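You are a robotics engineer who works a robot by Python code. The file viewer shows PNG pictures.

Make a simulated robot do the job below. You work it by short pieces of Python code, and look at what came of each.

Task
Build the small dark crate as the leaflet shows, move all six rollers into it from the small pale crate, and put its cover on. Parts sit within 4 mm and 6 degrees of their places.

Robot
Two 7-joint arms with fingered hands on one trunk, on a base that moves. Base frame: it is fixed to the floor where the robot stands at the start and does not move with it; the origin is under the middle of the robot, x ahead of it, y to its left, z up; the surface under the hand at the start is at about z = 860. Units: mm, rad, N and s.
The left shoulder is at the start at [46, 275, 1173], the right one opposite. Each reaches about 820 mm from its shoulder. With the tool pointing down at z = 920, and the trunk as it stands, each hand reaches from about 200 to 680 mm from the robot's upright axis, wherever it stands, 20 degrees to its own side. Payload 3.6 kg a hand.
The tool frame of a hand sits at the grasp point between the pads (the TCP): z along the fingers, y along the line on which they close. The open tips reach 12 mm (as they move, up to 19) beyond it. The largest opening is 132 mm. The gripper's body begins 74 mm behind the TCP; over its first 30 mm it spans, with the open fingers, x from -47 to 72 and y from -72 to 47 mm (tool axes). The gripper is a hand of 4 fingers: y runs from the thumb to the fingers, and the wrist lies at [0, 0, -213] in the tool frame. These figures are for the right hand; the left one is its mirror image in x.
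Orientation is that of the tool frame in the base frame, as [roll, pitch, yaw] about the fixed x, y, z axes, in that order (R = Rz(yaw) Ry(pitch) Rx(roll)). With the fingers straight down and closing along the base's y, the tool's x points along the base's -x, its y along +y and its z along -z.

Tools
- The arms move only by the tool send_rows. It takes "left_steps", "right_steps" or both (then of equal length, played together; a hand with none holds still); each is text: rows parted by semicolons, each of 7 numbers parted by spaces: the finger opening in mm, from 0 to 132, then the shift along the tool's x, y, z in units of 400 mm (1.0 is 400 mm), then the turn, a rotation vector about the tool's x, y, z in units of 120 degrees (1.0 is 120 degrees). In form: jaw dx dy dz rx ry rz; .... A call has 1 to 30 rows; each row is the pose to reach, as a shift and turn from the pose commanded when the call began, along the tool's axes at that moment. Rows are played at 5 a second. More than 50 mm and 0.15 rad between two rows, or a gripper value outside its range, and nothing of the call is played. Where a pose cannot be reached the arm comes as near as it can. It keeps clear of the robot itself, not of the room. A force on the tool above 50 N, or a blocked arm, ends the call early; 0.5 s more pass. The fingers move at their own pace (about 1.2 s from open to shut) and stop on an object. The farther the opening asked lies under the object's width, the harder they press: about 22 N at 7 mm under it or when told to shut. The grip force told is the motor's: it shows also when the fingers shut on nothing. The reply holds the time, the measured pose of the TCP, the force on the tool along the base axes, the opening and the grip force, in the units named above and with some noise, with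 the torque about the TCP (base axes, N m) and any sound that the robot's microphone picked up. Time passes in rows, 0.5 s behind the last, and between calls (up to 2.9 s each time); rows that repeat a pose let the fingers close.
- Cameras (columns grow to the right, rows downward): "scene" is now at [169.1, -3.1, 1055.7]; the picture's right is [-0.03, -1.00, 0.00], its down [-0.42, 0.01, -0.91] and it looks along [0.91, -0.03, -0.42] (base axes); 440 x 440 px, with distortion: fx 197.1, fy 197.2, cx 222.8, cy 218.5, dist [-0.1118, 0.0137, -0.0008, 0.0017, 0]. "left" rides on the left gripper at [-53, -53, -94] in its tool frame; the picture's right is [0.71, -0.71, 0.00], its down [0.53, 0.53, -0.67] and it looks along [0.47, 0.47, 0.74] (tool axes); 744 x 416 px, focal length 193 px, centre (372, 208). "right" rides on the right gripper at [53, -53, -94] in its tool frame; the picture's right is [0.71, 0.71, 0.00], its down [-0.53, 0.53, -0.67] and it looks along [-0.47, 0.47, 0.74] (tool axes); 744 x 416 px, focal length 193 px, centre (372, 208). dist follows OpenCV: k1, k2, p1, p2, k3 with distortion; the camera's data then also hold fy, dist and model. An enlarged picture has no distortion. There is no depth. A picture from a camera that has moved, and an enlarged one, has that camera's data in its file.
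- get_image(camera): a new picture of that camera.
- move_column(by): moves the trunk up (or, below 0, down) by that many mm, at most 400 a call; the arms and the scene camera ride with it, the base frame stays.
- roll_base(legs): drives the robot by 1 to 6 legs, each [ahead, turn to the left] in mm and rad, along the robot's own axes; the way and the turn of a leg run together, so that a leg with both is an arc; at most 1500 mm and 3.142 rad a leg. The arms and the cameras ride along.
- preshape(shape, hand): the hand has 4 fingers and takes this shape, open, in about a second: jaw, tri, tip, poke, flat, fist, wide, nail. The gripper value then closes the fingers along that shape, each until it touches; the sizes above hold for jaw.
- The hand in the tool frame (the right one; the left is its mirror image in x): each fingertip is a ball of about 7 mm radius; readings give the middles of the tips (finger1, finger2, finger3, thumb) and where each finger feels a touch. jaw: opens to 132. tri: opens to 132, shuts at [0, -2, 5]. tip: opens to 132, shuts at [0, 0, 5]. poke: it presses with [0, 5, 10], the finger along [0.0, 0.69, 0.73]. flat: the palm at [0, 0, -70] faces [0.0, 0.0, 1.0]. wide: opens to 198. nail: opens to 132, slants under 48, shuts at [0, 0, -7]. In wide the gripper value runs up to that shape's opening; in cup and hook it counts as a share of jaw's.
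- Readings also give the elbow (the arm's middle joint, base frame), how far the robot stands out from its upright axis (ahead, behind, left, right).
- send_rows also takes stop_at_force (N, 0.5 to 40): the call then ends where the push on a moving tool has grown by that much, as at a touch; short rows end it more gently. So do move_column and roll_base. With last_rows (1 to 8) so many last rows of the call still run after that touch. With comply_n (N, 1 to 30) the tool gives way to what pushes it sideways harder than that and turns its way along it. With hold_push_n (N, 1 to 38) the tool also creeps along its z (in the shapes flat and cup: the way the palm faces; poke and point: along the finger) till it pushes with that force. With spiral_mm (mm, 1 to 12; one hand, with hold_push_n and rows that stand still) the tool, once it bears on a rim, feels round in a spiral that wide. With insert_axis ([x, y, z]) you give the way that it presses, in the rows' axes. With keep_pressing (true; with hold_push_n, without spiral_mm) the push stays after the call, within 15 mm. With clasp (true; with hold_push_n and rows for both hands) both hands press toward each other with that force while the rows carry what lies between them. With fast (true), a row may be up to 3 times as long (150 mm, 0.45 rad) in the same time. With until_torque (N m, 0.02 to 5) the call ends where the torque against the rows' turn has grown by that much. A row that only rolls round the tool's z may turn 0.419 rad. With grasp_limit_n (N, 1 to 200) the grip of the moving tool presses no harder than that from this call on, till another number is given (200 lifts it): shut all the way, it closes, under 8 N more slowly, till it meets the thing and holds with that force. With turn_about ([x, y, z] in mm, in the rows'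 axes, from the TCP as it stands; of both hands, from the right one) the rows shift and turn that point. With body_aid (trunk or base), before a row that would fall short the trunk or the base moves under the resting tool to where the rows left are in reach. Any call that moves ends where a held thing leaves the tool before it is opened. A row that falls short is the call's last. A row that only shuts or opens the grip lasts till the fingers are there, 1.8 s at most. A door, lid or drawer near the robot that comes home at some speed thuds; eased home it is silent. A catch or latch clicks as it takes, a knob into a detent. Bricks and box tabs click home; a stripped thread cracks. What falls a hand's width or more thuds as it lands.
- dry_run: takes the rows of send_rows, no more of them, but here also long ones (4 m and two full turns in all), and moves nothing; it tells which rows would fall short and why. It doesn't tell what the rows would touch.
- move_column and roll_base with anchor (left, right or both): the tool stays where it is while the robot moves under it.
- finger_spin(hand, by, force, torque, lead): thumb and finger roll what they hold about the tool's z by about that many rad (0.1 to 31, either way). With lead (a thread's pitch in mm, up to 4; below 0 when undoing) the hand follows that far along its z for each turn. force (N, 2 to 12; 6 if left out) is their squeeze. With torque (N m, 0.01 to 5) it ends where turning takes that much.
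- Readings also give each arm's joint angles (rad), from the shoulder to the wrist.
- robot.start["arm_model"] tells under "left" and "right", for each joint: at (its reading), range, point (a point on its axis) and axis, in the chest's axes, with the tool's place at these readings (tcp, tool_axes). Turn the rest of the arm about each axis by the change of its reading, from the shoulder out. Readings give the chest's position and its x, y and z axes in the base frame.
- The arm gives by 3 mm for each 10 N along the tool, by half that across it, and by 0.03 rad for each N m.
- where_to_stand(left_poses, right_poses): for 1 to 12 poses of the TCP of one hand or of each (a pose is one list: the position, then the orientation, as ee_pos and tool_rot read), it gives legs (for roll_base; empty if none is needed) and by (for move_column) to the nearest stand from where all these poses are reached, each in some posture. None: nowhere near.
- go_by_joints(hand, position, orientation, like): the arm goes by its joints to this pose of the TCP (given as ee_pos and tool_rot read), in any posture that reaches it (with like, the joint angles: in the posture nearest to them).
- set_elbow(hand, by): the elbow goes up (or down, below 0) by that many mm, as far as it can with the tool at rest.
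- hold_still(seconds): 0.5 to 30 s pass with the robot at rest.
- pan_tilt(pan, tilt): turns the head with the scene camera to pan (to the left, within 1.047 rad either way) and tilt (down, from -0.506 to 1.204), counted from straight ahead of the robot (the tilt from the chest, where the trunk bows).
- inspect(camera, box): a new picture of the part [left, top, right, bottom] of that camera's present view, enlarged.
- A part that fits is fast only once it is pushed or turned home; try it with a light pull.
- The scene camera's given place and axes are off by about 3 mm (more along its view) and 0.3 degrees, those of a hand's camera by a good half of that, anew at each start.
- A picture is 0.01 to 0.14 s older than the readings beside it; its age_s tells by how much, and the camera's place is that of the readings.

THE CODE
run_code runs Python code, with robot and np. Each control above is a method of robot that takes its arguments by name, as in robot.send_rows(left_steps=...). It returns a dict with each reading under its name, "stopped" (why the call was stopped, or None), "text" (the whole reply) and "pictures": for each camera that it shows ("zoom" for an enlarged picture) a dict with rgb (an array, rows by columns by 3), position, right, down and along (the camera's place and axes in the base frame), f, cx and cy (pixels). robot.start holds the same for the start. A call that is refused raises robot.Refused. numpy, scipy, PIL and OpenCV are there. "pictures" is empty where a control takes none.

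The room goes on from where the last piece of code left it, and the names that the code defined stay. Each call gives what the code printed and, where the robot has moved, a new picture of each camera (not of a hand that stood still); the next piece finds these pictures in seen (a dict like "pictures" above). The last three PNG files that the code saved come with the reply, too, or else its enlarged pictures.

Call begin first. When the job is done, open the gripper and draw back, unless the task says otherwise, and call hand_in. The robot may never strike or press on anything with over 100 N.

Request:
begin()

```text
The code runs in /workdir/runs/start0.
time: 0.0
left_ee_pos: [467.8, 178.9, 1213.4]
left_tool_rot: [3.141, -0.002, -3.14]
left_force: [-0.6, -0.4, -0.8]
left_wrist_torque: [-0.01, -0.01, 0.0]
left_width: 131.7
left_grasp_force: 0.0
left_shape: jaw
left_fingertips: [[-72.7, -0.1, 4.5], [0.6, 73.7, 4.9], [73.5, 0.1, 5.9], [0.7, -73.0, 3.9]]
left_joint angles: [1.859, 0.859, -1.042, 1.372, -1.251, 2.011, -0.538]
left_elbow: [314.0, 383.8, 1297.8]
right_ee_pos: [340.7, -103.4, 1127.4]
right_tool_rot: [-3.141, -0.003, 3.14]
right_force: [-0.7, 0.0, -0.3]
right_wrist_torque: [0.0, 0.02, 0.0]
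right_width: 132.0
right_grasp_force: 0.1
right_shape: jaw
right_fingertips: [[71.7, 0.0, 4.9], [-0.1, 72.8, 5.2], [-72.2, -0.1, 4.8], [0.2, -73.9, 5.1]]
right_joint angles: [1.628, 0.723, -0.822, 1.97, 1.913, -1.948, 0.11]
right_elbow: [340.3, -369.8, 1228.1]
trunk travel left (down, up): [-425.0, 251.0]
robot x, y, heading: [3.4, -2.4, -0.006]
stands out: [549.0, 259.0, 458.0, 436.0]
chest position: [7.4, 0.2, 1147.5]
chest axes: [[0.9996, 0.0, -0.0296], [0.0, 1.0, 0.0], [0.0296, 0.0, 0.9996]]
head pan, tilt: [-0.033, 0.431]
at 0 s; pictures: scene, right, left
```

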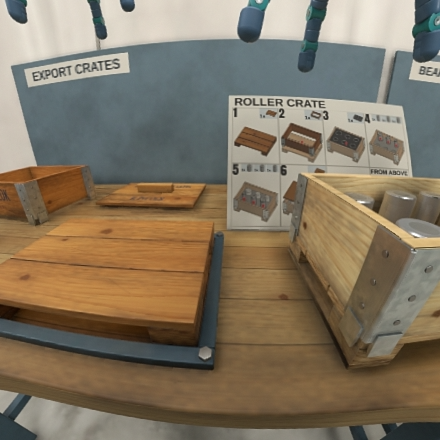

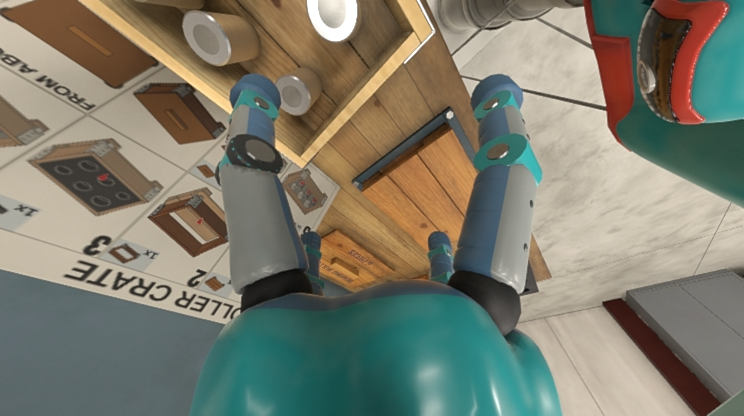

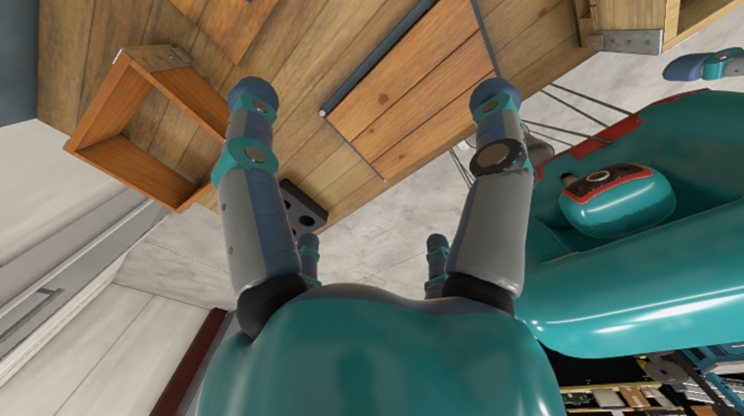

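```python
import numpy as np, cv2, json
from PIL import Image
print({k:(v if k not in('pictures','text') else None) for k,v in robot.start.items()})
r=robot.inspect(camera="scene", box=[220,85,420,245])
print(r['text'])
print({k:v for k,v in r['pictures']['zoom'].items() if k!='rgb'}, r['pictures']['zoom']['rgb'].shape)
```

```text
{'stopped': None, 'text': None, 'time': 0.0, 'left_ee_pos': [467.8, 178.9, 1213.4], 'left_tool_rot': [3.141, -0.002, -3.14], 'left_force': [-0.6, -0.4, -0.8], 'left_wrist_torque': [-0.01, -0.01, 0.0], 'left_width': 131.7, 'left_grasp_force': 0.0, 'left_shape': 'jaw', 'left_fingertips': [[-72.7, -0.1, 4.5], [0.6, 73.7, 4.9], [73.5, 0.1, 5.9], [0.7, -73.0, 3.9]], 'left_joint angles': [1.859, 0.859, -1.042, 1.372, -1.251, 2.011, -0.538], 'left_elbow': [314.0, 383.8, 1297.8], 'right_ee_pos': [340.7, -103.4, 1127.4], 'right_tool_rot': [-3.141, -0.003, 3.14], 'right_force': [-0.7, 0.0, -0.3], 'right_wrist_torque': [0.0, 0.02, 0.0], 'right_width': 132.0, 'right_grasp_force': 0.1, 'right_shape': 'jaw', 'right_fingertips': [[71.7, 0.0, 4.9], [-0.1, 72.8, 5.2], [-72.2, -0.1, 4.8], [0.2, -73.9, 5.1]], 'right_joint angles': [1.628, 0.723, -0.822, 1.97, 1.913, -1.948, 0.11], 'right_elbow': [340.3, -369.8, 1228.1], 'trunk travel left (down, up)': [-425.0, 251.0], 'robot x, y, heading': [3.4, -2.4, -0.006], 'stands out': [549.0, 259.0, 458.0, 436.0], 'chest position': [7.4, 0.2, 1147.5], 'chest axes': [[0.9996, 0.0, -0.0296], [0.0, 1.0, 0.0], [0.0296, 0.0, 0.9996]], 'head pan, tilt': [-0.033, 0.431], 'pictures': None, 'arm_model': {'left': {'at': [1.85895, 0.8587, -1.04214, 1.37165, -1.25053, 2.01079, -0.53704], 'range': [[-1.15192, 2.96706], [-0.40143, 2.56563], [-2.56563, 2.56563], [0.03491, 2.51327], [-2.86234, 2.86234], [-2.00713, 2.00713], [-3.00197, 3.00197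]], 'point': [[18.8, 214.6, 1.5], [38.1, 275.0, 26.2], [114.2, 315.7, 62.4], [300.2, 385.1, 157.9], [363.2, 331.0, 207.3], [451.4, 178.7, 293.4], [453.0, 178.7, 238.4]], 'axis': [[0.0003, -0.9553, -0.2955], [-0.285, -0.2833, 0.9157], [-0.8126, -0.4352, -0.3876], [0.5025, -0.1864, -0.8442], [-0.4501, 0.7773, -0.4395], [0.8588, 0.5117, 0.0254], [-0.0296, 0.0001, 0.9996]], 'slides': [False, False, False, False, False, False, False], 'tcp': [457.7, 178.7, 80.6], 'tool_axes': [[-0.9996, -0.0001, -0.0296], [-0.0001, 1.0, -0.0001], [0.0296, -0.0001, -0.9996]]}, 'right': {'at': [1.62769, 0.72239, -0.82222, 1.96995, 1.91288, -1.94761, 0.11065], 'range': [[-1.15192, 2.96706], [-0.40143, 2.56563], [-2.56563, 2.56563], [0.03491, 2.51327], [-2.86234, 2.86234], [-2.00713, 2.00713], [-3.00197, 3.00197]], 'point': [[18.8, -214.6, 1.5], [38.9, -276.3, 21.8], [124.1, -311.6, 37.9], [330.6, -369.1, 89.0], [347.5, -284.5, 132.5], [325.3, -103.5, 203.9], [326.9, -103.5, 149.0]], 'axis': [[-0.0003, -0.9553, 0.2955], [0.0577, -0.295, -0.9537], [0.9105, -0.3763, 0.1715], [-0.321, -0.3815, 0.8668], [-0.1135, 0.9242, 0.3647], [0.9935, 0.1104, 0.0295], [0.0296, 0.0, -0.9996]], 'slides': [False, False, False, False, False, False, False], 'tcp': [331.6, -103.5, -8.9], 'tool_axes': [[-0.9996, 0.0, -0.0296], [0.0, 1.0, 0.0], [0.0296, 0.0, -0.9996]]}}}
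1.84 times; it has an f, cx and cy of its own
{'position': array([ 169.1,   -3.1, 1055.7]), 'right': array([-0.034 , -0.9994,  0.    ]), 'down': array([-0.4189,  0.0142, -0.9079]), 'along': array([ 0.9074, -0.0309, -0.4191]), 'f': 362.0, 'cx': 5.6, 'cy': 339.2, 'age_s': 0.091} (440, 440, 3)
at 0 s; pictures: 002_zoom.png
```

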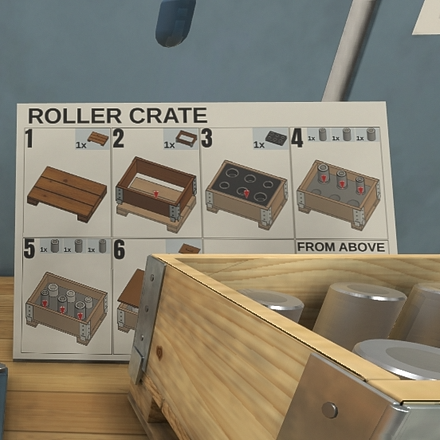

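```python
r=robot.move_column(by=240)
print(r['text'])
r=robot.pan_tilt(pan=0,tilt=0.75)
print(r['text'])
```

```text
time: 3.3
left_ee_pos: [469.6, 178.9, 1452.0]
left_tool_rot: [3.141, -0.002, -3.14]
left_force: [-0.2, -1.3, -0.4]
left_wrist_torque: [0.01, 0.02, -0.03]
left_width: 131.7
left_grasp_force: 0.0
left_shape: jaw
left_fingertips: [[-72.7, -0.1, 4.5], [0.6, 73.7, 4.9], [73.5, 0.1, 5.9], [0.7, -73.0, 3.9]]
left_joint angles: [1.836, 0.838, -1.051, 1.333, -1.262, 2.011, -0.564]
left_elbow: [305.2, 380.2, 1537.6]
right_ee_pos: [340.3, -104.1, 1366.1]
right_tool_rot: [-3.141, -0.003, 3.14]
right_force: [1.0, 0.1, -0.3]
right_wrist_torque: [0.02, -0.04, 0.03]
right_width: 132.0
right_grasp_force: 0.1
right_shape: jaw
right_fingertips: [[71.7, 0.0, 4.9], [-0.1, 72.8, 5.2], [-72.2, -0.1, 4.8], [0.2, -73.9, 5.1]]
right_joint angles: [1.593, 0.707, -0.819, 1.944, 1.897, -1.96, 0.089]
right_elbow: [333.8, -371.1, 1463.0]
trunk travel left (down, up): [-665.0, 11.0]
robot x, y, heading: [3.4, -2.4, -0.006]
stands out: [550.0, 259.0, 454.0, 434.0]
chest position: [0.9, -0.1, 1385.3]
chest axes: [[1.0, 0.0, -0.0009], [0.0, 1.0, -0.0001], [0.0009, 0.0001, 1.0]]
head pan, tilt: [-0.033, 0.431]
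time: 4.5
left_ee_pos: [469.5, 179.1, 1453.1]
left_tool_rot: [3.141, -0.002, -3.14]
left_force: [1.3, -0.2, 0.4]
left_wrist_torque: [-0.01, 0.0, 0.0]
left_width: 131.7
left_grasp_force: 0.1
left_shape: jaw
left_fingertips: [[-72.7, -0.1, 4.5], [0.6, 73.7, 4.9], [73.5, 0.1, 5.9], [0.7, -73.0, 3.9]]
left_joint angles: [1.836, 0.836, -1.051, 1.333, -1.262, 2.012, -0.564]
left_elbow: [305.2, 380.2, 1537.6]
right_ee_pos: [341.0, -103.3, 1366.4]
right_tool_rot: [-3.141, -0.003, 3.14]
right_force: [1.0, -0.1, -0.1]
right_wrist_torque: [0.01, 0.02, 0.01]
right_width: 132.0
right_grasp_force: 0.1
right_shape: jaw
right_fingertips: [[71.7, 0.0, 4.9], [-0.1, 72.8, 5.2], [-72.2, -0.1, 4.8], [0.2, -73.9, 5.1]]
right_joint angles: [1.595, 0.707, -0.817, 1.943, 1.899, -1.962, 0.089]
right_elbow: [333.1, -367.2, 1463.6]
trunk travel left (down, up): [-665.0, 11.0]
robot x, y, heading: [3.4, -2.4, -0.006]
stands out: [549.0, 259.0, 453.0, 434.0]
chest position: [0.7, -0.2, 1385.3]
chest axes: [[1.0, 0.0, -0.0007], [0.0, 1.0, 0.0], [0.0007, 0.0, 1.0]]
head pan, tilt: [0.002, 0.75]
at 5 s; pictures: scene, right, left
```

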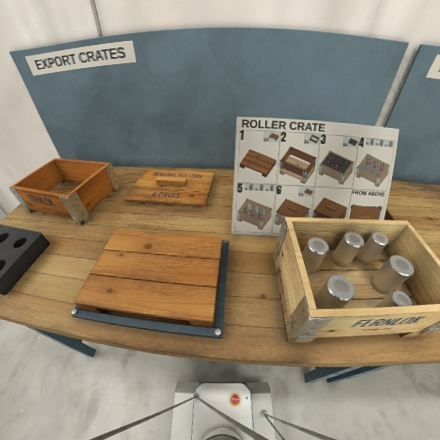

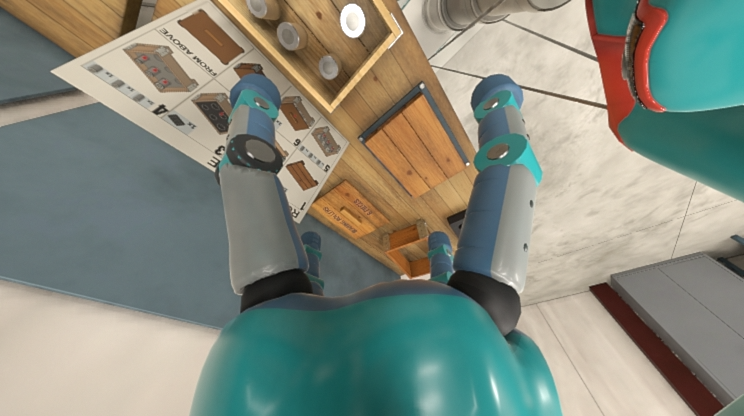

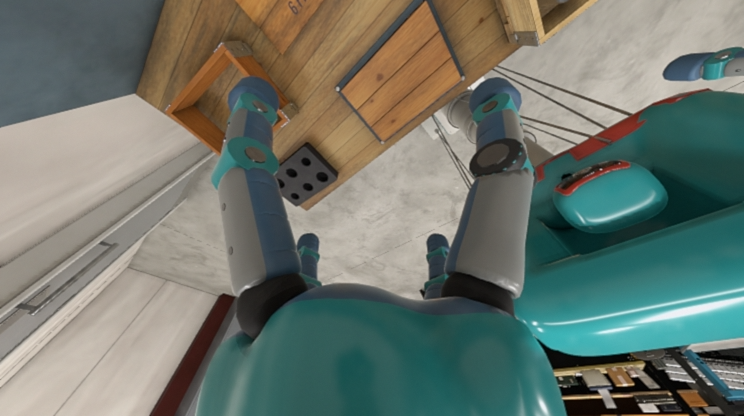

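```python
def save(img,name,scale=1):
    im=Image.fromarray(img) if not isinstance(img,Image.Image) else img
    if scale!=1: im=im.resize((int(im.width*scale),int(im.height*scale)),Image.LANCZOS)
    im.save(name)
S0=seen
def zoom(cam,box):
    return robot.inspect(camera=cam,box=[int(b) for b in box])['pictures']['zoom']
a=zoom('scene',[228,115,318,205]);b=zoom('scene',[310,120,400,210]);c=zoom('scene',[228,165,318,255]);d=zoom('scene',[310,165,400,255])
save(np.vstack([np.hstack([a['rgb'],b['rgb']]),np.hstack([c['rgb'],d['rgb']])]),'a.png',1.5)
print({k:v for k,v in seen['scene'].items() if k!='rgb'})
print({k:v for k,v in seen['left'].items() if k!='rgb'})
```

```text
{'position': array([1.5910e+02, 1.0000e-01, 1.2673e+03]), 'right': array([ 0.0011, -1.    ,  0.    ]), 'down': array([-6.831e-01, -7.000e-04, -7.303e-01]), 'along': array([ 0.7303,  0.0008, -0.6831]), 'f': 197.1, 'cx': 222.8, 'cy': 218.5, 'fy': 197.2, 'dist': array([-0.1118,  0.0137, -0.0008,  0.0017,  0.    ]), 'model': 'radial', 'age_s': 0.103}
{'position': array([ 521.4,  125.4, 1545.3]), 'right': array([-0.7073, -0.7069,  0.0018]), 'down': array([-0.5241,  0.526 ,  0.6697]), 'along': array([-0.4745,  0.4728, -0.7425]), 'f': 193.0, 'cx': 372.0, 'cy': 208.0, 'age_s': 0.09}
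at 5 s; pictures: a.png
```

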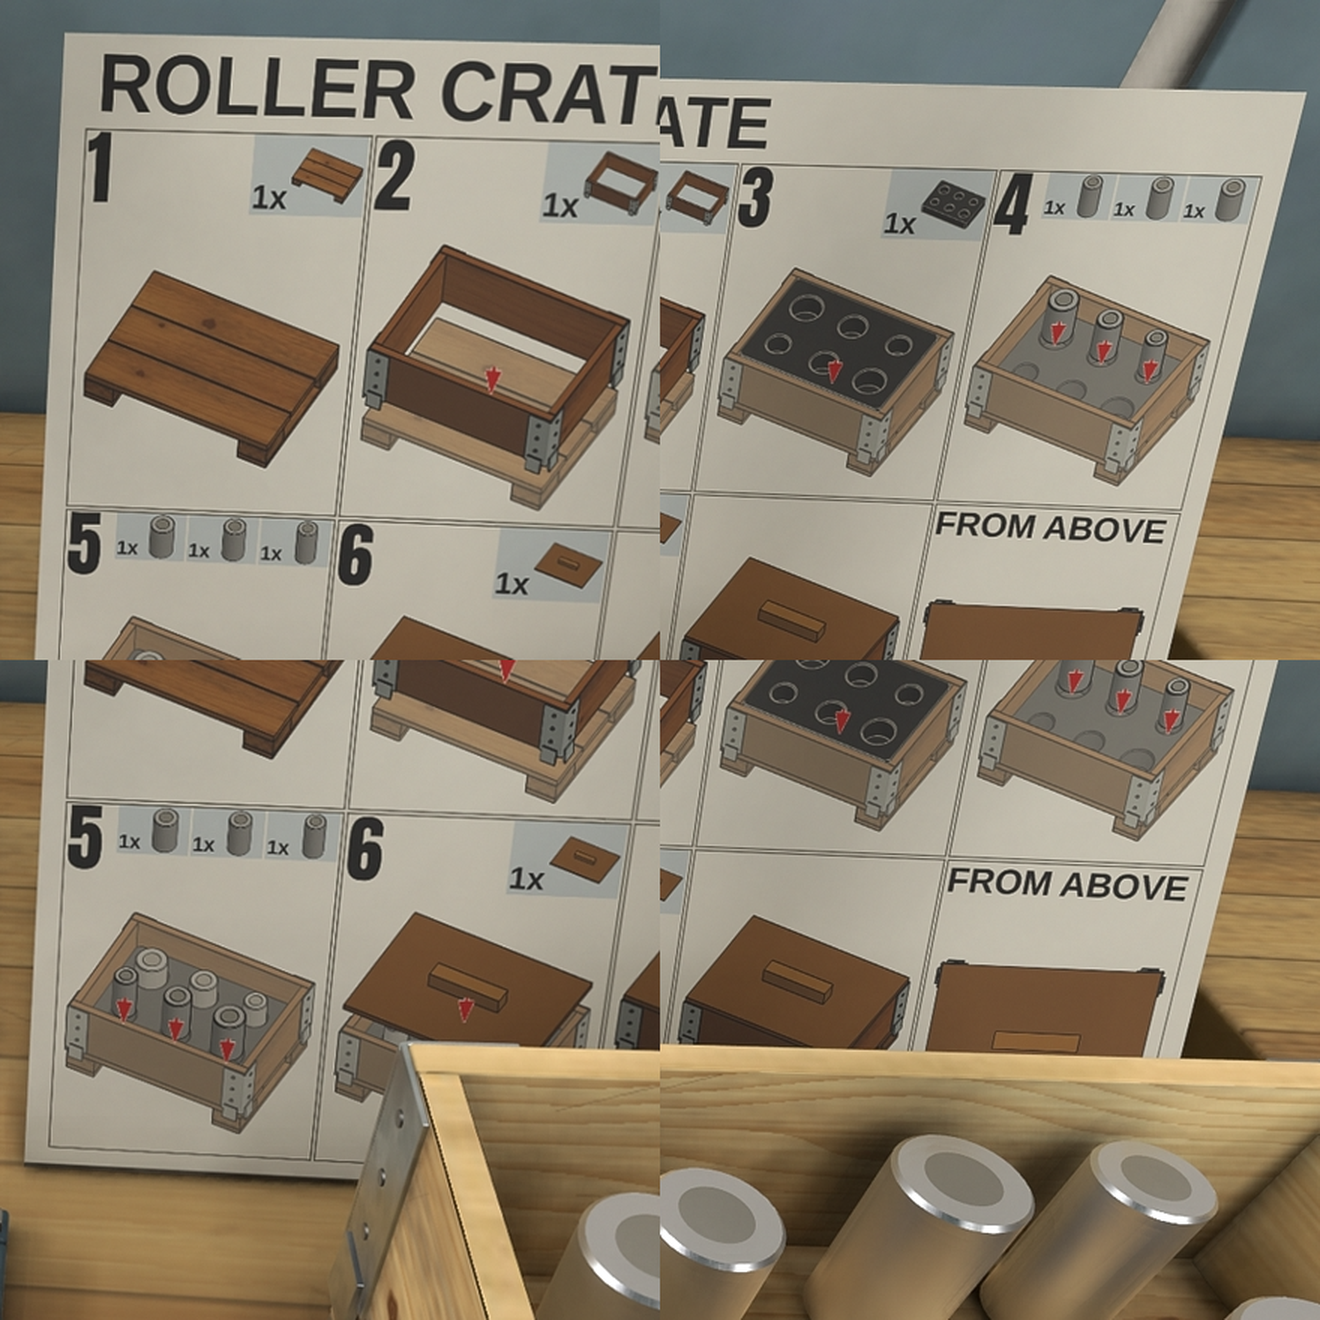

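```python
zs=[zoom('scene',b) for b in ([274,130,324,180],[314,135,364,185],[350,138,400,188],[230,180,280,230])]
save(np.vstack([np.hstack([zs[0]['rgb'],zs[1]['rgb']]),np.hstack([zs[2]['rgb'],zs[3]['rgb']])]),'a.png',1.5)
Z={}
Z['pal']=zoom('scene',[60,190,240,370]);Z['pale']=zoom('scene',[260,185,440,365]);Z['collar']=zoom('scene',[0,130,130,260]);Z['lid']=zoom('scene',[115,135,225,245])
save(np.vstack([np.hstack([Z['pal']['rgb'],Z['pale']['rgb']]),np.hstack([Z['collar']['rgb'],Z['lid']['rgb']])]),'b.png',1.5)
```

```text
at 5 s; pictures: a.png, b.png
```

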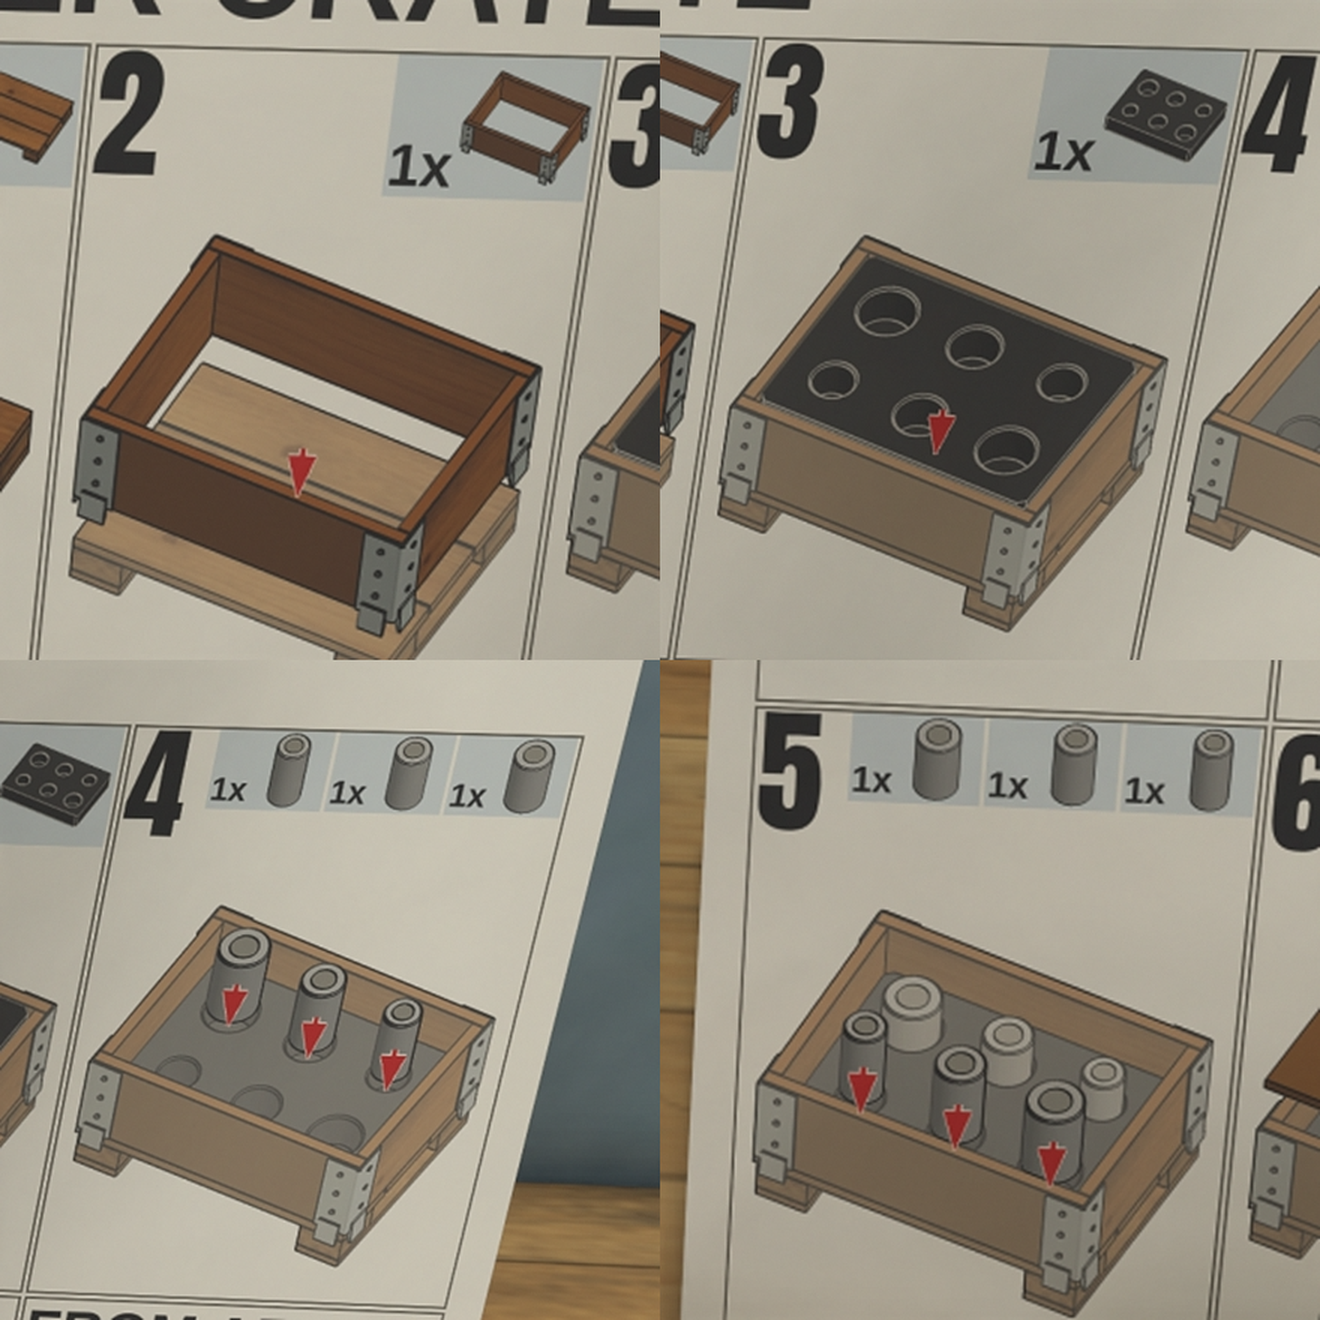

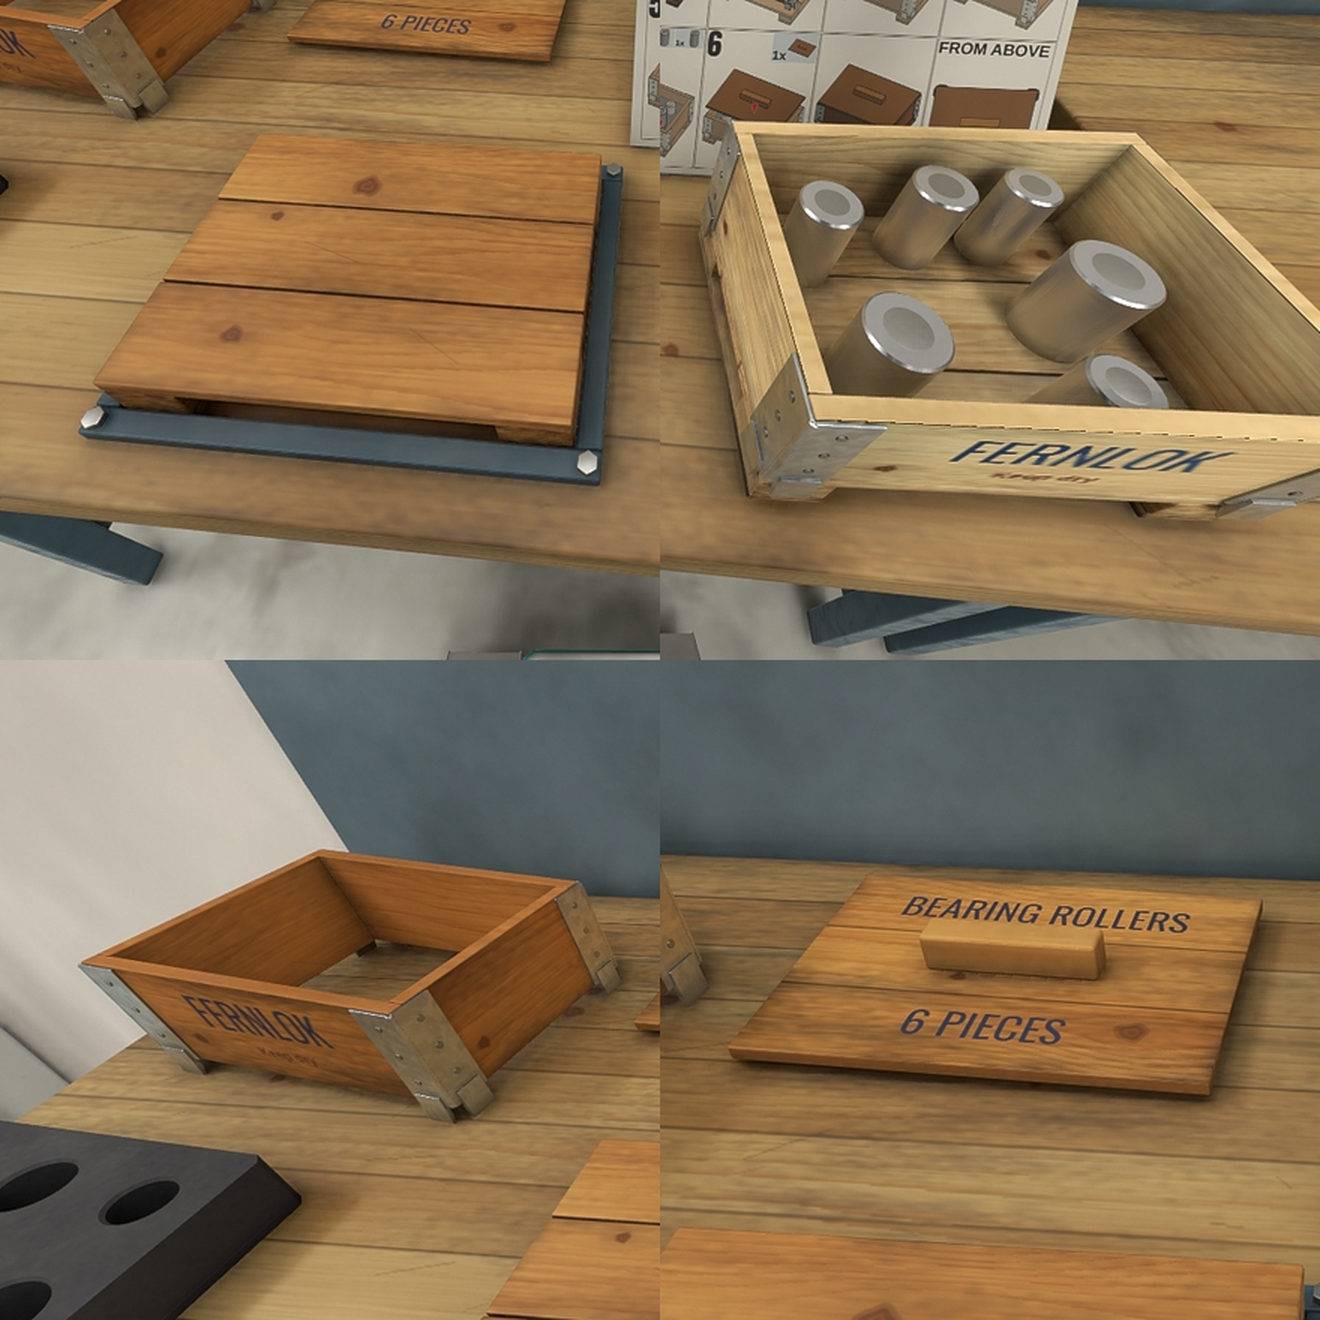

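```python
from scipy.spatial.transform import Rotation as Rot
from scipy.optimize import least_squares
np.set_printoptions(precision=2,suppress=True,linewidth=160)
def camR(c):
    M=np.array([c['right'],c['down'],c['along']],float)
    u,s,vt=np.linalg.svd(M); return u@vt
def Kmat(c): return np.array([[c['f'],0,c['cx']],[0,c.get('fy',c['f']),c['cy']],[0,0,1.]])
def ray(c,uv):
    uv=np.array(uv,float)
    if 'dist' in c and c['dist'] is not None:
        n=cv2.undistortPointsIter(uv.reshape(-1,1,2),Kmat(c),np.array(c['dist'],float),None,None,(3,100,1e-9)).reshape(2)
    else: n=np.array([(uv[0]-c['cx'])/c['f'],(uv[1]-c['cy'])/c.get('fy',c['f'])])
    d=camR(c).T@np.array([n[0],n[1],1.]); return np.array(c['position'],float),d/np.linalg.norm(d)
def onz(c,uv,z):
    o,d=ray(c,uv); return o+d*(z-o[2])/d[2]
def proj(c,P):
    P=np.array(P,float).reshape(-1,3); q=(P-np.array(c['position']))@camR(c).T
    if 'dist' in c and c['dist'] is not None:
        return cv2.projectPoints(q.reshape(-1,1,3),np.zeros(3),np.zeros(3),Kmat(c),np.array(c['dist'],float))[0].reshape(-1,2)
    return np.c_[c['f']*q[:,0]/q[:,2]+c['cx'],c.get('fy',c['f'])*q[:,1]/q[:,2]+c['cy']]
def tri(obs):
    A=np.zeros((3,3));b=np.zeros(3);rs=[ray(c,uv) for c,uv in obs]
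    for o,d in rs:
        M=np.eye(3)-np.outer(d,d);A+=M;b+=M@o
    P=np.linalg.solve(A,b)
    return P,[round(float(np.linalg.norm(np.cross(P-o,d))),2) for o,d in rs]
def ortho(c,x0,x1,y0,y1,z,s=3,grid=20):
    # top view: image up=+x, left=+y ; s px/mm
    H=int((x1-x0)*s);W=int((y1-y0)*s)
    X=x1-(np.arange(H)+.5)/s;Y=y1-(np.arange(W)+.5)/s
    XX,YY=np.meshgrid(X,Y,indexing='ij');P=np.c_[XX.ravel(),YY.ravel(),np.full(XX.size,z)]
    uv=proj(c,P).astype(np.float32)
    im=cv2.remap(np.ascontiguousarray(c['rgb']),uv[:,0].reshape(H,W),uv[:,1].reshape(H,W),cv2.INTER_CUBIC)
    if grid:
        for x in np.arange(np.ceil(x0/grid)*grid,x1,grid):
            v=int((x1-x)*s);cv2.line(im,(0,v),(10,v),(0,255,255),1);cv2.putText(im,str(int(x)),(12,v+4),0,0.4,(0,255,255),1)
            for y in np.arange(np.ceil(y0/grid)*grid,y1,grid):
                cv2.circle(im,(int((y1-y)*s),v),1,(0,255,255),-1)
        for y in np.arange(np.ceil(y0/grid)*grid,y1,grid):
            u=int((y1-y)*s);cv2.line(im,(u,0),(u,10),(0,255,255),1);cv2.putText(im,str(int(y)),(u-12,22),0,0.4,(0,255,255),1)
    return im
def brief(r,hands=('left','right')):
    s=f"t={r['time']} stop={r['stopped']}"
    for h in hands:
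        s+=f"\n {h}: pos {r[h+'_ee_pos']} rot {r[h+'_tool_rot']} F {r[h+'_force']} T {r[h+'_wrist_torque']} w {r[h+'_width']} g {r[h+'_grasp_force']}"
    known=('time','left_','right_','trunk travel','robot x','stands out','chest','head pan')
    ex=[l for l in r['text'].split('\n') if not l.startswith(known)]
    if ex: s+='\n '+' | '.join(ex)
    print(s)
r=robot.pan_tilt(pan=0.85,tilt=0.65)
S1=robot.get_image(camera='scene')['pictures']['scene']
Z['ins1']=zoom('scene',[100,200,260,360]);Z['col1']=zoom('scene',[140,110,300,270])
save(np.hstack([Z['ins1']['rgb'],Z['col1']['rgb']]),'a.png',1.5)
save(ortho(S0['scene'],250,950,-500,800,860,s=1,grid=50),'b.png')
```

```text
at 6 s; pictures: scene, a.png, b.png
```

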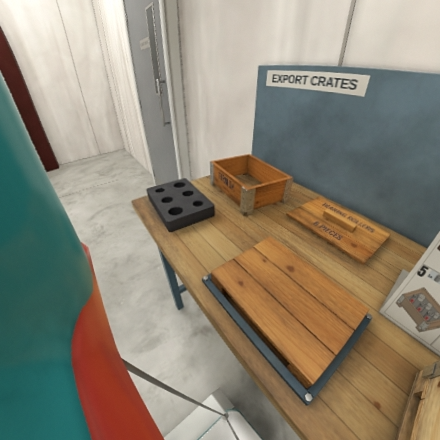

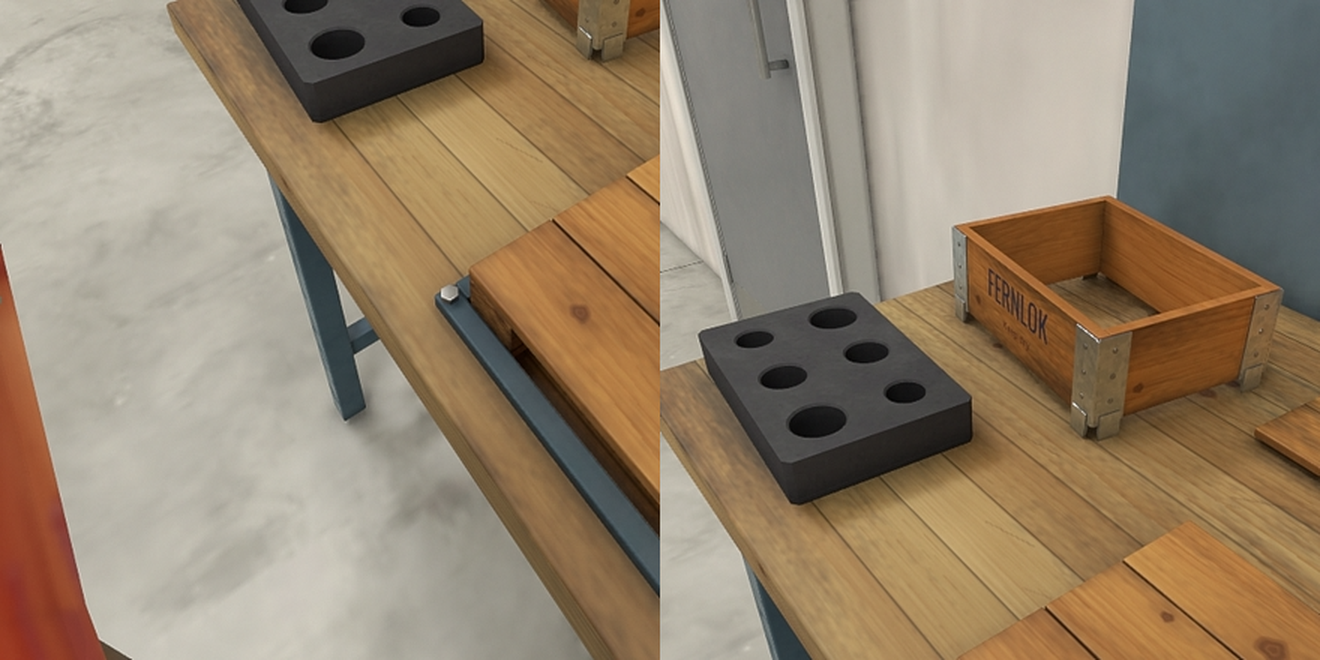

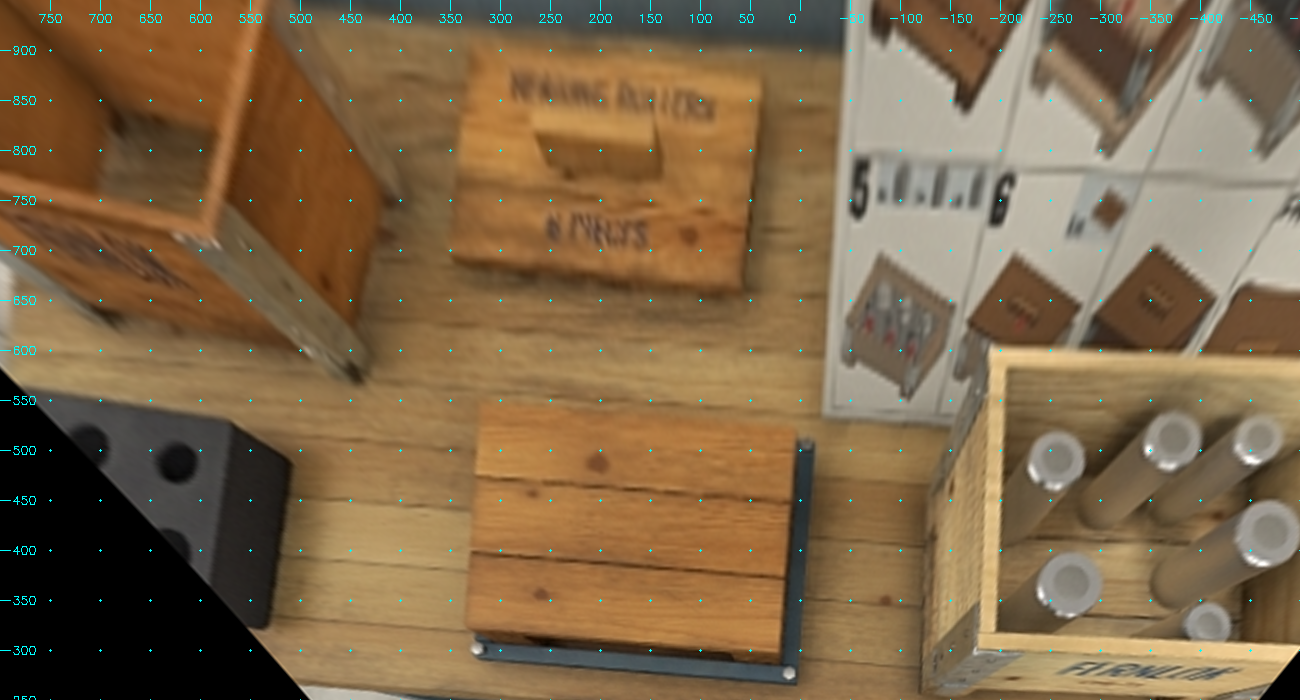

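```python
import time
ST={'r':r}
def upd(r): ST['r']=r; return r
def Rm(rpy): return Rot.from_euler('xyz',rpy).as_matrix()
def rpy(R): return Rot.from_matrix(R).as_euler('xyz')
def Rdown(yaw):
    # yaw=0: closing along base y ; positive = ccw from above
    return Rot.from_euler('z',yaw).as_matrix()@np.diag([-1.,1,-1])
def pose(h,r=None):
    r=r or ST['r']; return np.array(r[h+'_ee_pos'],float),Rm(r[h+'_tool_rot'])
for sh in ('tip','tri','nail','wide','tip'):
    r=upd(robot.preshape(shape=sh,hand='left')); print(sh,r['left_fingertips'],r['left_width'])
print(r.keys())
```

```text
tip [[-93.0, 0.4, -6.4], [0.6, 73.7, 4.9], [92.9, 0.2, -7.2], [0.7, -73.0, 3.9]] 131.7
tri [[-70.9, 0.3, 7.4], [0.6, 73.7, 4.9], [74.4, 0.2, 5.1], [0.7, -73.0, 3.9]] 131.4
nail [[-93.3, 0.4, -5.6], [0.6, 73.7, 4.9], [91.9, 0.6, -6.1], [0.7, -73.0, 3.9]] 131.9
wide [[-102.9, 0.0, -17.4], [-0.2, 102.2, -15.6], [101.8, 0.0, -15.4], [-0.1, -103.9, -17.2]] 193.9
tip [[-95.7, 0.1, -7.8], [0.1, 69.5, 8.3], [95.9, 0.2, -9.6], [-0.4, -72.3, 4.7]] 132.0
dict_keys(['stopped', 'text', 'time', 'left_ee_pos', 'left_tool_rot', 'left_force', 'left_wrist_torque', 'left_width', 'left_grasp_force', 'left_shape', 'left_fingertips', 'left_joint angles', 'left_elbow', 'right_ee_pos', 'right_tool_rot', 'right_force', 'right_wrist_torque', 'right_width', 'right_grasp_force', 'right_shape', 'right_fingertips', 'right_joint angles', 'right_elbow', 'trunk travel left (down, up)', 'robot x, y, heading', 'stands out', 'chest position', 'chest axes', 'head pan, tilt', 'pictures'])
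at 11 s; pictures: scene
```

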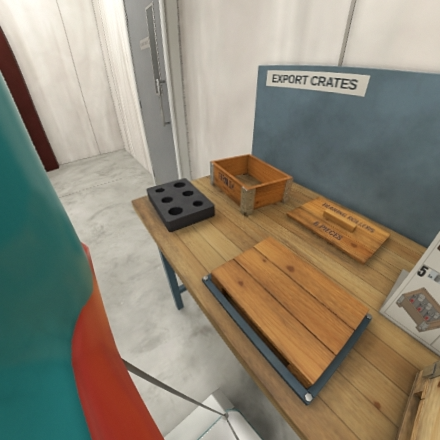

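```python
def fmt(rows): return '; '.join(' '.join(f'{v:.5f}' for v in row) for row in rows)
GW={'left':132,'right':132}
def grip(h,w,n=3,**kw):
    GW[h]=w
    return upd(robot.send_rows(**{h+'_steps':fmt([[w,0,0,0,0,0,0]]*n)},**kw))
for sh in ('tip','tri','jaw','nail'):
    upd(robot.preshape(shape=sh,hand='left'))
    for w in (90,60,40,20,0):
        r=grip('left',w); print(sh,w,r['left_fingertips'],r['left_width'],r['left_grasp_force'])
    grip('left',132)
r=upd(robot.preshape(shape='jaw',hand='left'))
```

```text
tip 90 [[-93.1, -0.4, -7.1], [-0.2, 50.1, 5.7], [96.5, 0.3, -10.0], [-0.2, -52.1, 4.8]] 90.0 0.0
tip 60 [[-94.0, 0.3, -7.4], [0.0, 36.2, 5.6], [95.0, 0.1, -8.0], [0.1, -37.5, 5.0]] 59.6 0.0
tip 40 [[-96.0, 0.5, -8.6], [0.0, 26.2, 4.4], [93.2, -0.7, -7.5], [0.1, -25.9, 4.5]] 40.1 0.1
tip 20 [[-96.0, 0.5, -8.6], [-0.7, 17.0, 4.8], [91.2, -0.7, -6.3], [0.4, -16.5, 4.6]] 20.2 0.0
tip 0 [[-86.8, 0.1, -2.1], [-0.4, 4.0, 5.3], [86.1, -0.6, -1.3], [1.0, -1.7, 4.0]] 0.3 21.4
tri 90 [[-51.5, -0.1, 4.4], [-0.5, 51.7, 5.3], [50.9, 0.2, 4.7], [0.2, -52.3, 5.4]] 88.1 0.1
tri 60 [[-36.1, -0.1, 5.8], [0.4, 35.8, 5.2], [36.8, -0.4, 6.5], [0.6, -36.9, 5.4]] 59.9 0.0
tri 40 [[-26.6, -0.2, 5.4], [0.5, 26.8, 5.7], [26.6, 0.8, 5.1], [0.2, -25.7, 5.0]] 39.6 0.1
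tri 20 [[-14.5, 0.1, 5.1], [0.7, 15.2, 5.8], [15.1, -1.1, 4.8], [-0.8, -15.7, 4.7]] 18.6 0.1
tri 0 [[-6.1, 0.2, 5.5], [-0.2, 5.6, 5.3], [4.9, -0.5, 5.9], [-0.2, -4.4, 5.9]] 0.0 21.8
jaw 90 [[-51.4, -0.4, 5.2], [-0.5, 52.1, 4.6], [51.0, 0.1, 5.9], [-0.1, -51.3, 4.7]] 88.0 0.1
jaw 60 [[-36.1, -0.5, 4.8], [0.1, 37.0, 5.0], [36.6, -0.1, 5.2], [0.2, -37.1, 4.4]] 58.8 0.0
jaw 40 [[-27.2, -0.1, 4.7], [-0.1, 27.2, 5.4], [26.9, -0.1, 5.5], [0.2, -27.1, 4.2]] 40.1 0.0
jaw 20 [[-16.4, -0.2, 4.6], [0.0, 16.4, 4.9], [15.5, 0.1, 5.1], [-0.3, -17.0, 4.7]] 19.7 0.0
jaw 0 [[-5.5, -0.1, 5.4], [0.6, 5.0, 5.3], [5.7, -0.1, 4.7], [0.7, -3.9, 6.0]] 0.0 21.8
nail 90 [[-92.9, -0.7, -6.7], [-0.4, 51.8, 4.6], [94.2, 0.6, -6.4], [-0.7, -51.3, 6.1]] 89.8 0.0
nail 60 [[-96.0, 0.2, -9.5], [0.3, 37.9, -0.4], [91.7, 0.5, -6.4], [0.0, -35.2, -1.1]] 60.2 0.0
nail 40 [[-96.0, 0.2, -9.5], [-0.3, 27.0, -5.4], [96.4, -0.5, -8.9], [-0.6, -26.5, -7.0]] 39.1 0.0
nail 20 [[-95.2, 0.0, -9.7], [-0.1, 17.3, -6.7], [92.8, 0.7, -6.4], [-0.3, -16.8, -7.2]] 19.8 0.1
nail 0 [[-86.7, 0.0, -1.2], [0.1, 4.4, -7.3], [86.4, 0.2, -2.0], [-0.3, -2.9, -7.8]] 0.0 22.1
at 55 s; pictures: scene
```

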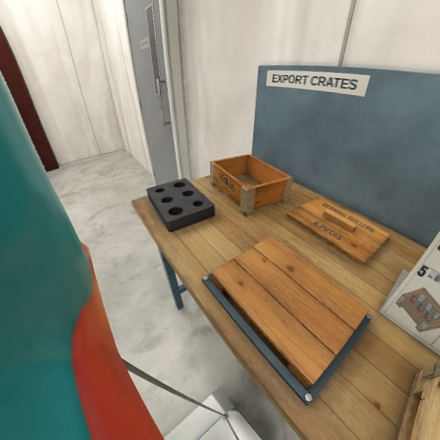

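```python
s0=robot.start['pictures']['scene']
print(tri([(Z['pal'],(260/1.5,133/1.5)),(s0,(67,221))]))
print(tri([(Z['pal'],(602/1.5,154/1.5)),(s0,(214,222))]))
print(tri([(Z['pal'],(573/1.5,417/1.5)),(s0,(193,326))]))
print('bolt',tri([(Z['pal'],(587/1.5,461/1.5)),(s0,(205,353))]))
L1=robot.get_image(camera='left')['pictures']['left']
Z['Lcol']=zoom('left',[150,20,330,170]);Z['Lins']=zoom('left',[260,125,360,215]);Z['Lpal']=zoom('left',[320,0,490,155])
save(Z['Lcol']['rgb'],'a.png',1.5);save(Z['Lins']['rgb'],'b.png',1.5);save(Z['Lpal']['rgb'],'c.png',1.5)
print(Z['Lcol']['rgb'].shape)
```

```text
(array([502.59, 287.18, 902.71]), [4.69, 4.69])
(array([481.4 ,   1.62, 904.92]), [0.13, 0.13])
(array([291.32,  19.62, 887.24]), [1.68, 1.68])
bolt (array([273.45,   9.85, 870.84]), [0.13, 0.13])
(416, 744, 3)
at 55 s; pictures: a.png, b.png, c.png
```

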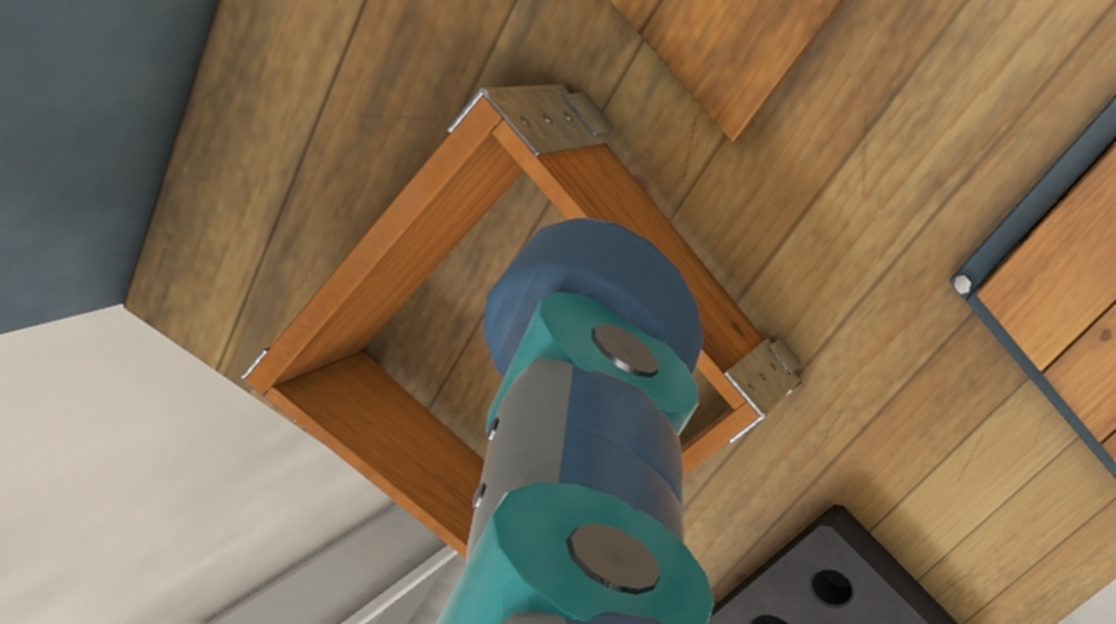

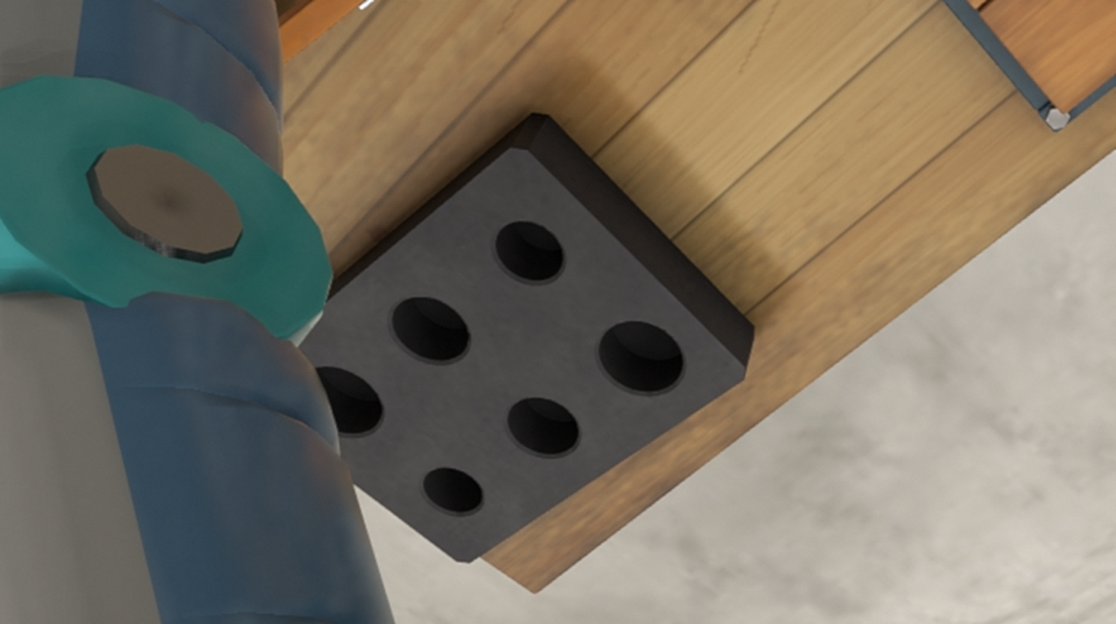

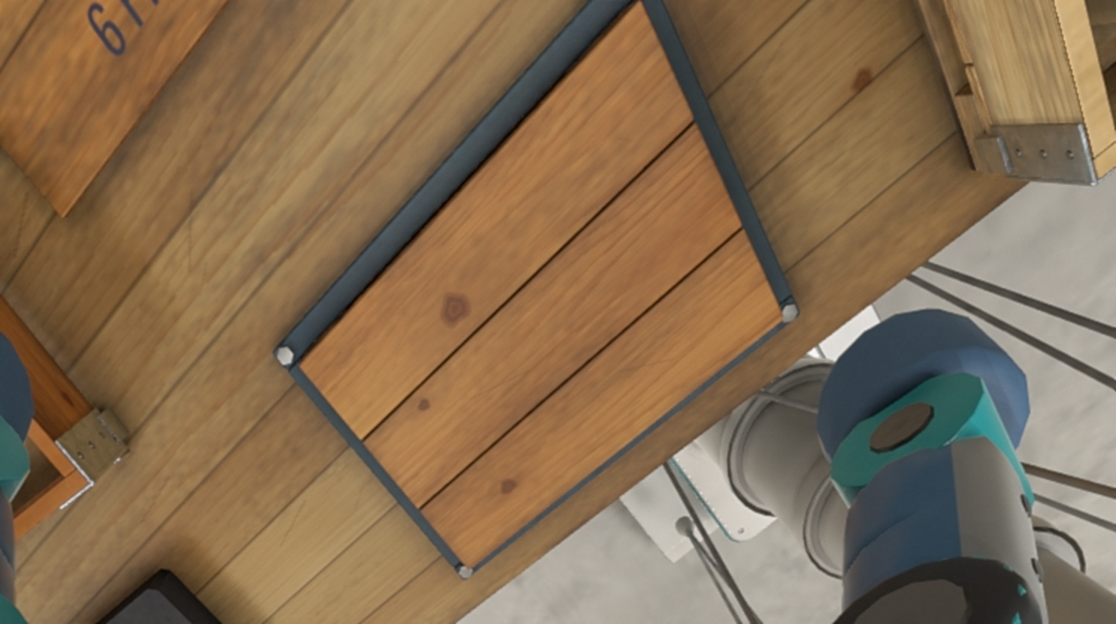

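```python
def p15(u,v,s=1.5,ou=0,ov=0): return ((u-ou+.5)/s-.5,(v-ov+.5)/s-.5)
T=lambda n,*o: print(n,*tri(o))
T('knot1',(Z['pal'],p15(369,186)),(Z['Lpal'],p15(455,308)))
T('knot2',(Z['pal'],p15(277,216)),(Z['Lpal'],p15(424,404)))
T('knot3',(Z['pal'],p15(230,334)),(Z['Lpal'],p15(508,486)))
T('pal BL',(Z['pal'],p15(260,133)),(Z['Lpal'],p15(298,365)))
T('pal FL',(Z['pal'],p15(94,383)),(Z['Lpal'],p15(468,567)))
T('pal BR',(Z['pal'],p15(602,154)),(Z['Lpal'],p15(641,0)))
T('bolt FR',(Z['pal'],p15(587,461)),(Z['Lpal'],p15(790,313)))
T('bolt FL',(Z['pal'],p15(92,417)),(Z['Lpal'],p15(465,572)))
# insert holes
T('ins L FR',(Z['col1'],p15(816,421,ou=660)),(Z['Lins'],p15(641,357)))
T('ins S BR',(Z['col1'],p15(905,392,ou=660)),(Z['Lins'],p15(530,252)))
T('ins M F',(Z['col1'],p15(783,377,ou=660)),(Z['Lins'],p15(544,427)))
T('ins M B',(Z['col1'],p15(866,352,ou=660)),(Z['Lins'],p15(431,330)))
T('ins S FL',(Z['col1'],p15(754,339,ou=660)),(Z['Lins'],p15(453,491)))
# collar top outer corners
T('col FR',(Z['col1'],p15(1099,338,ou=660)),(Z['Lcol'],p15(762,417)))
T('col BR',(Z['col1'],p15(1281,289,ou=660)),(Z['Lcol'],p15(483,92)))
T('col BL',(Z['col1'],p15(1110,196,ou=660)),(Z['Lcol'],p15(245,380)))
T('lid FL',(Z['lid'],p15(729,1047,ou=660,ov=660)),(Z['Lcol'],p15(735,140)))
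```

```text
knot1 [443.16 171.67 913.29] [1.87, 1.87]
knot2 [416.32 228.35 913.42] [2.37, 2.37]
knot3 [329.7  222.17 914.59] [2.25, 2.25]
pal BL [497.11 274.01 913.16] [2.22, 2.22]
pal FL [302.66 289.23 910.59] [2.35, 2.35]
pal BR [474.3   -0.07 913.93] [1.78, 1.78]
bolt FR [269.55   7.32 887.28] [2.25, 2.25]
bolt FL [293.06 300.07 885.06] [1.63, 1.63]
ins L FR [363.08 555.43 908.31] [4.49, 4.49]
ins S BR [443.19 542.02 909.26] [4.16, 4.16]
ins M F [375.45 634.19 909.38] [4.18, 4.18]
ins M B [455.61 621.8  909.68] [4.44, 4.44]
ins S FL [388.17 714.34 909.68] [4.44, 4.44]
col FR [555.97 423.65 970.57] [3.94, 3.94]
col BR [749.49 378.54 968.86] [4.41, 4.41]
col BL [810.98 644.81 970.98] [3.58, 3.58]
lid FL [659.7  322.3  887.61] [2.65, 2.65]
at 55 s; pictures: none, as the robot has not moved
```

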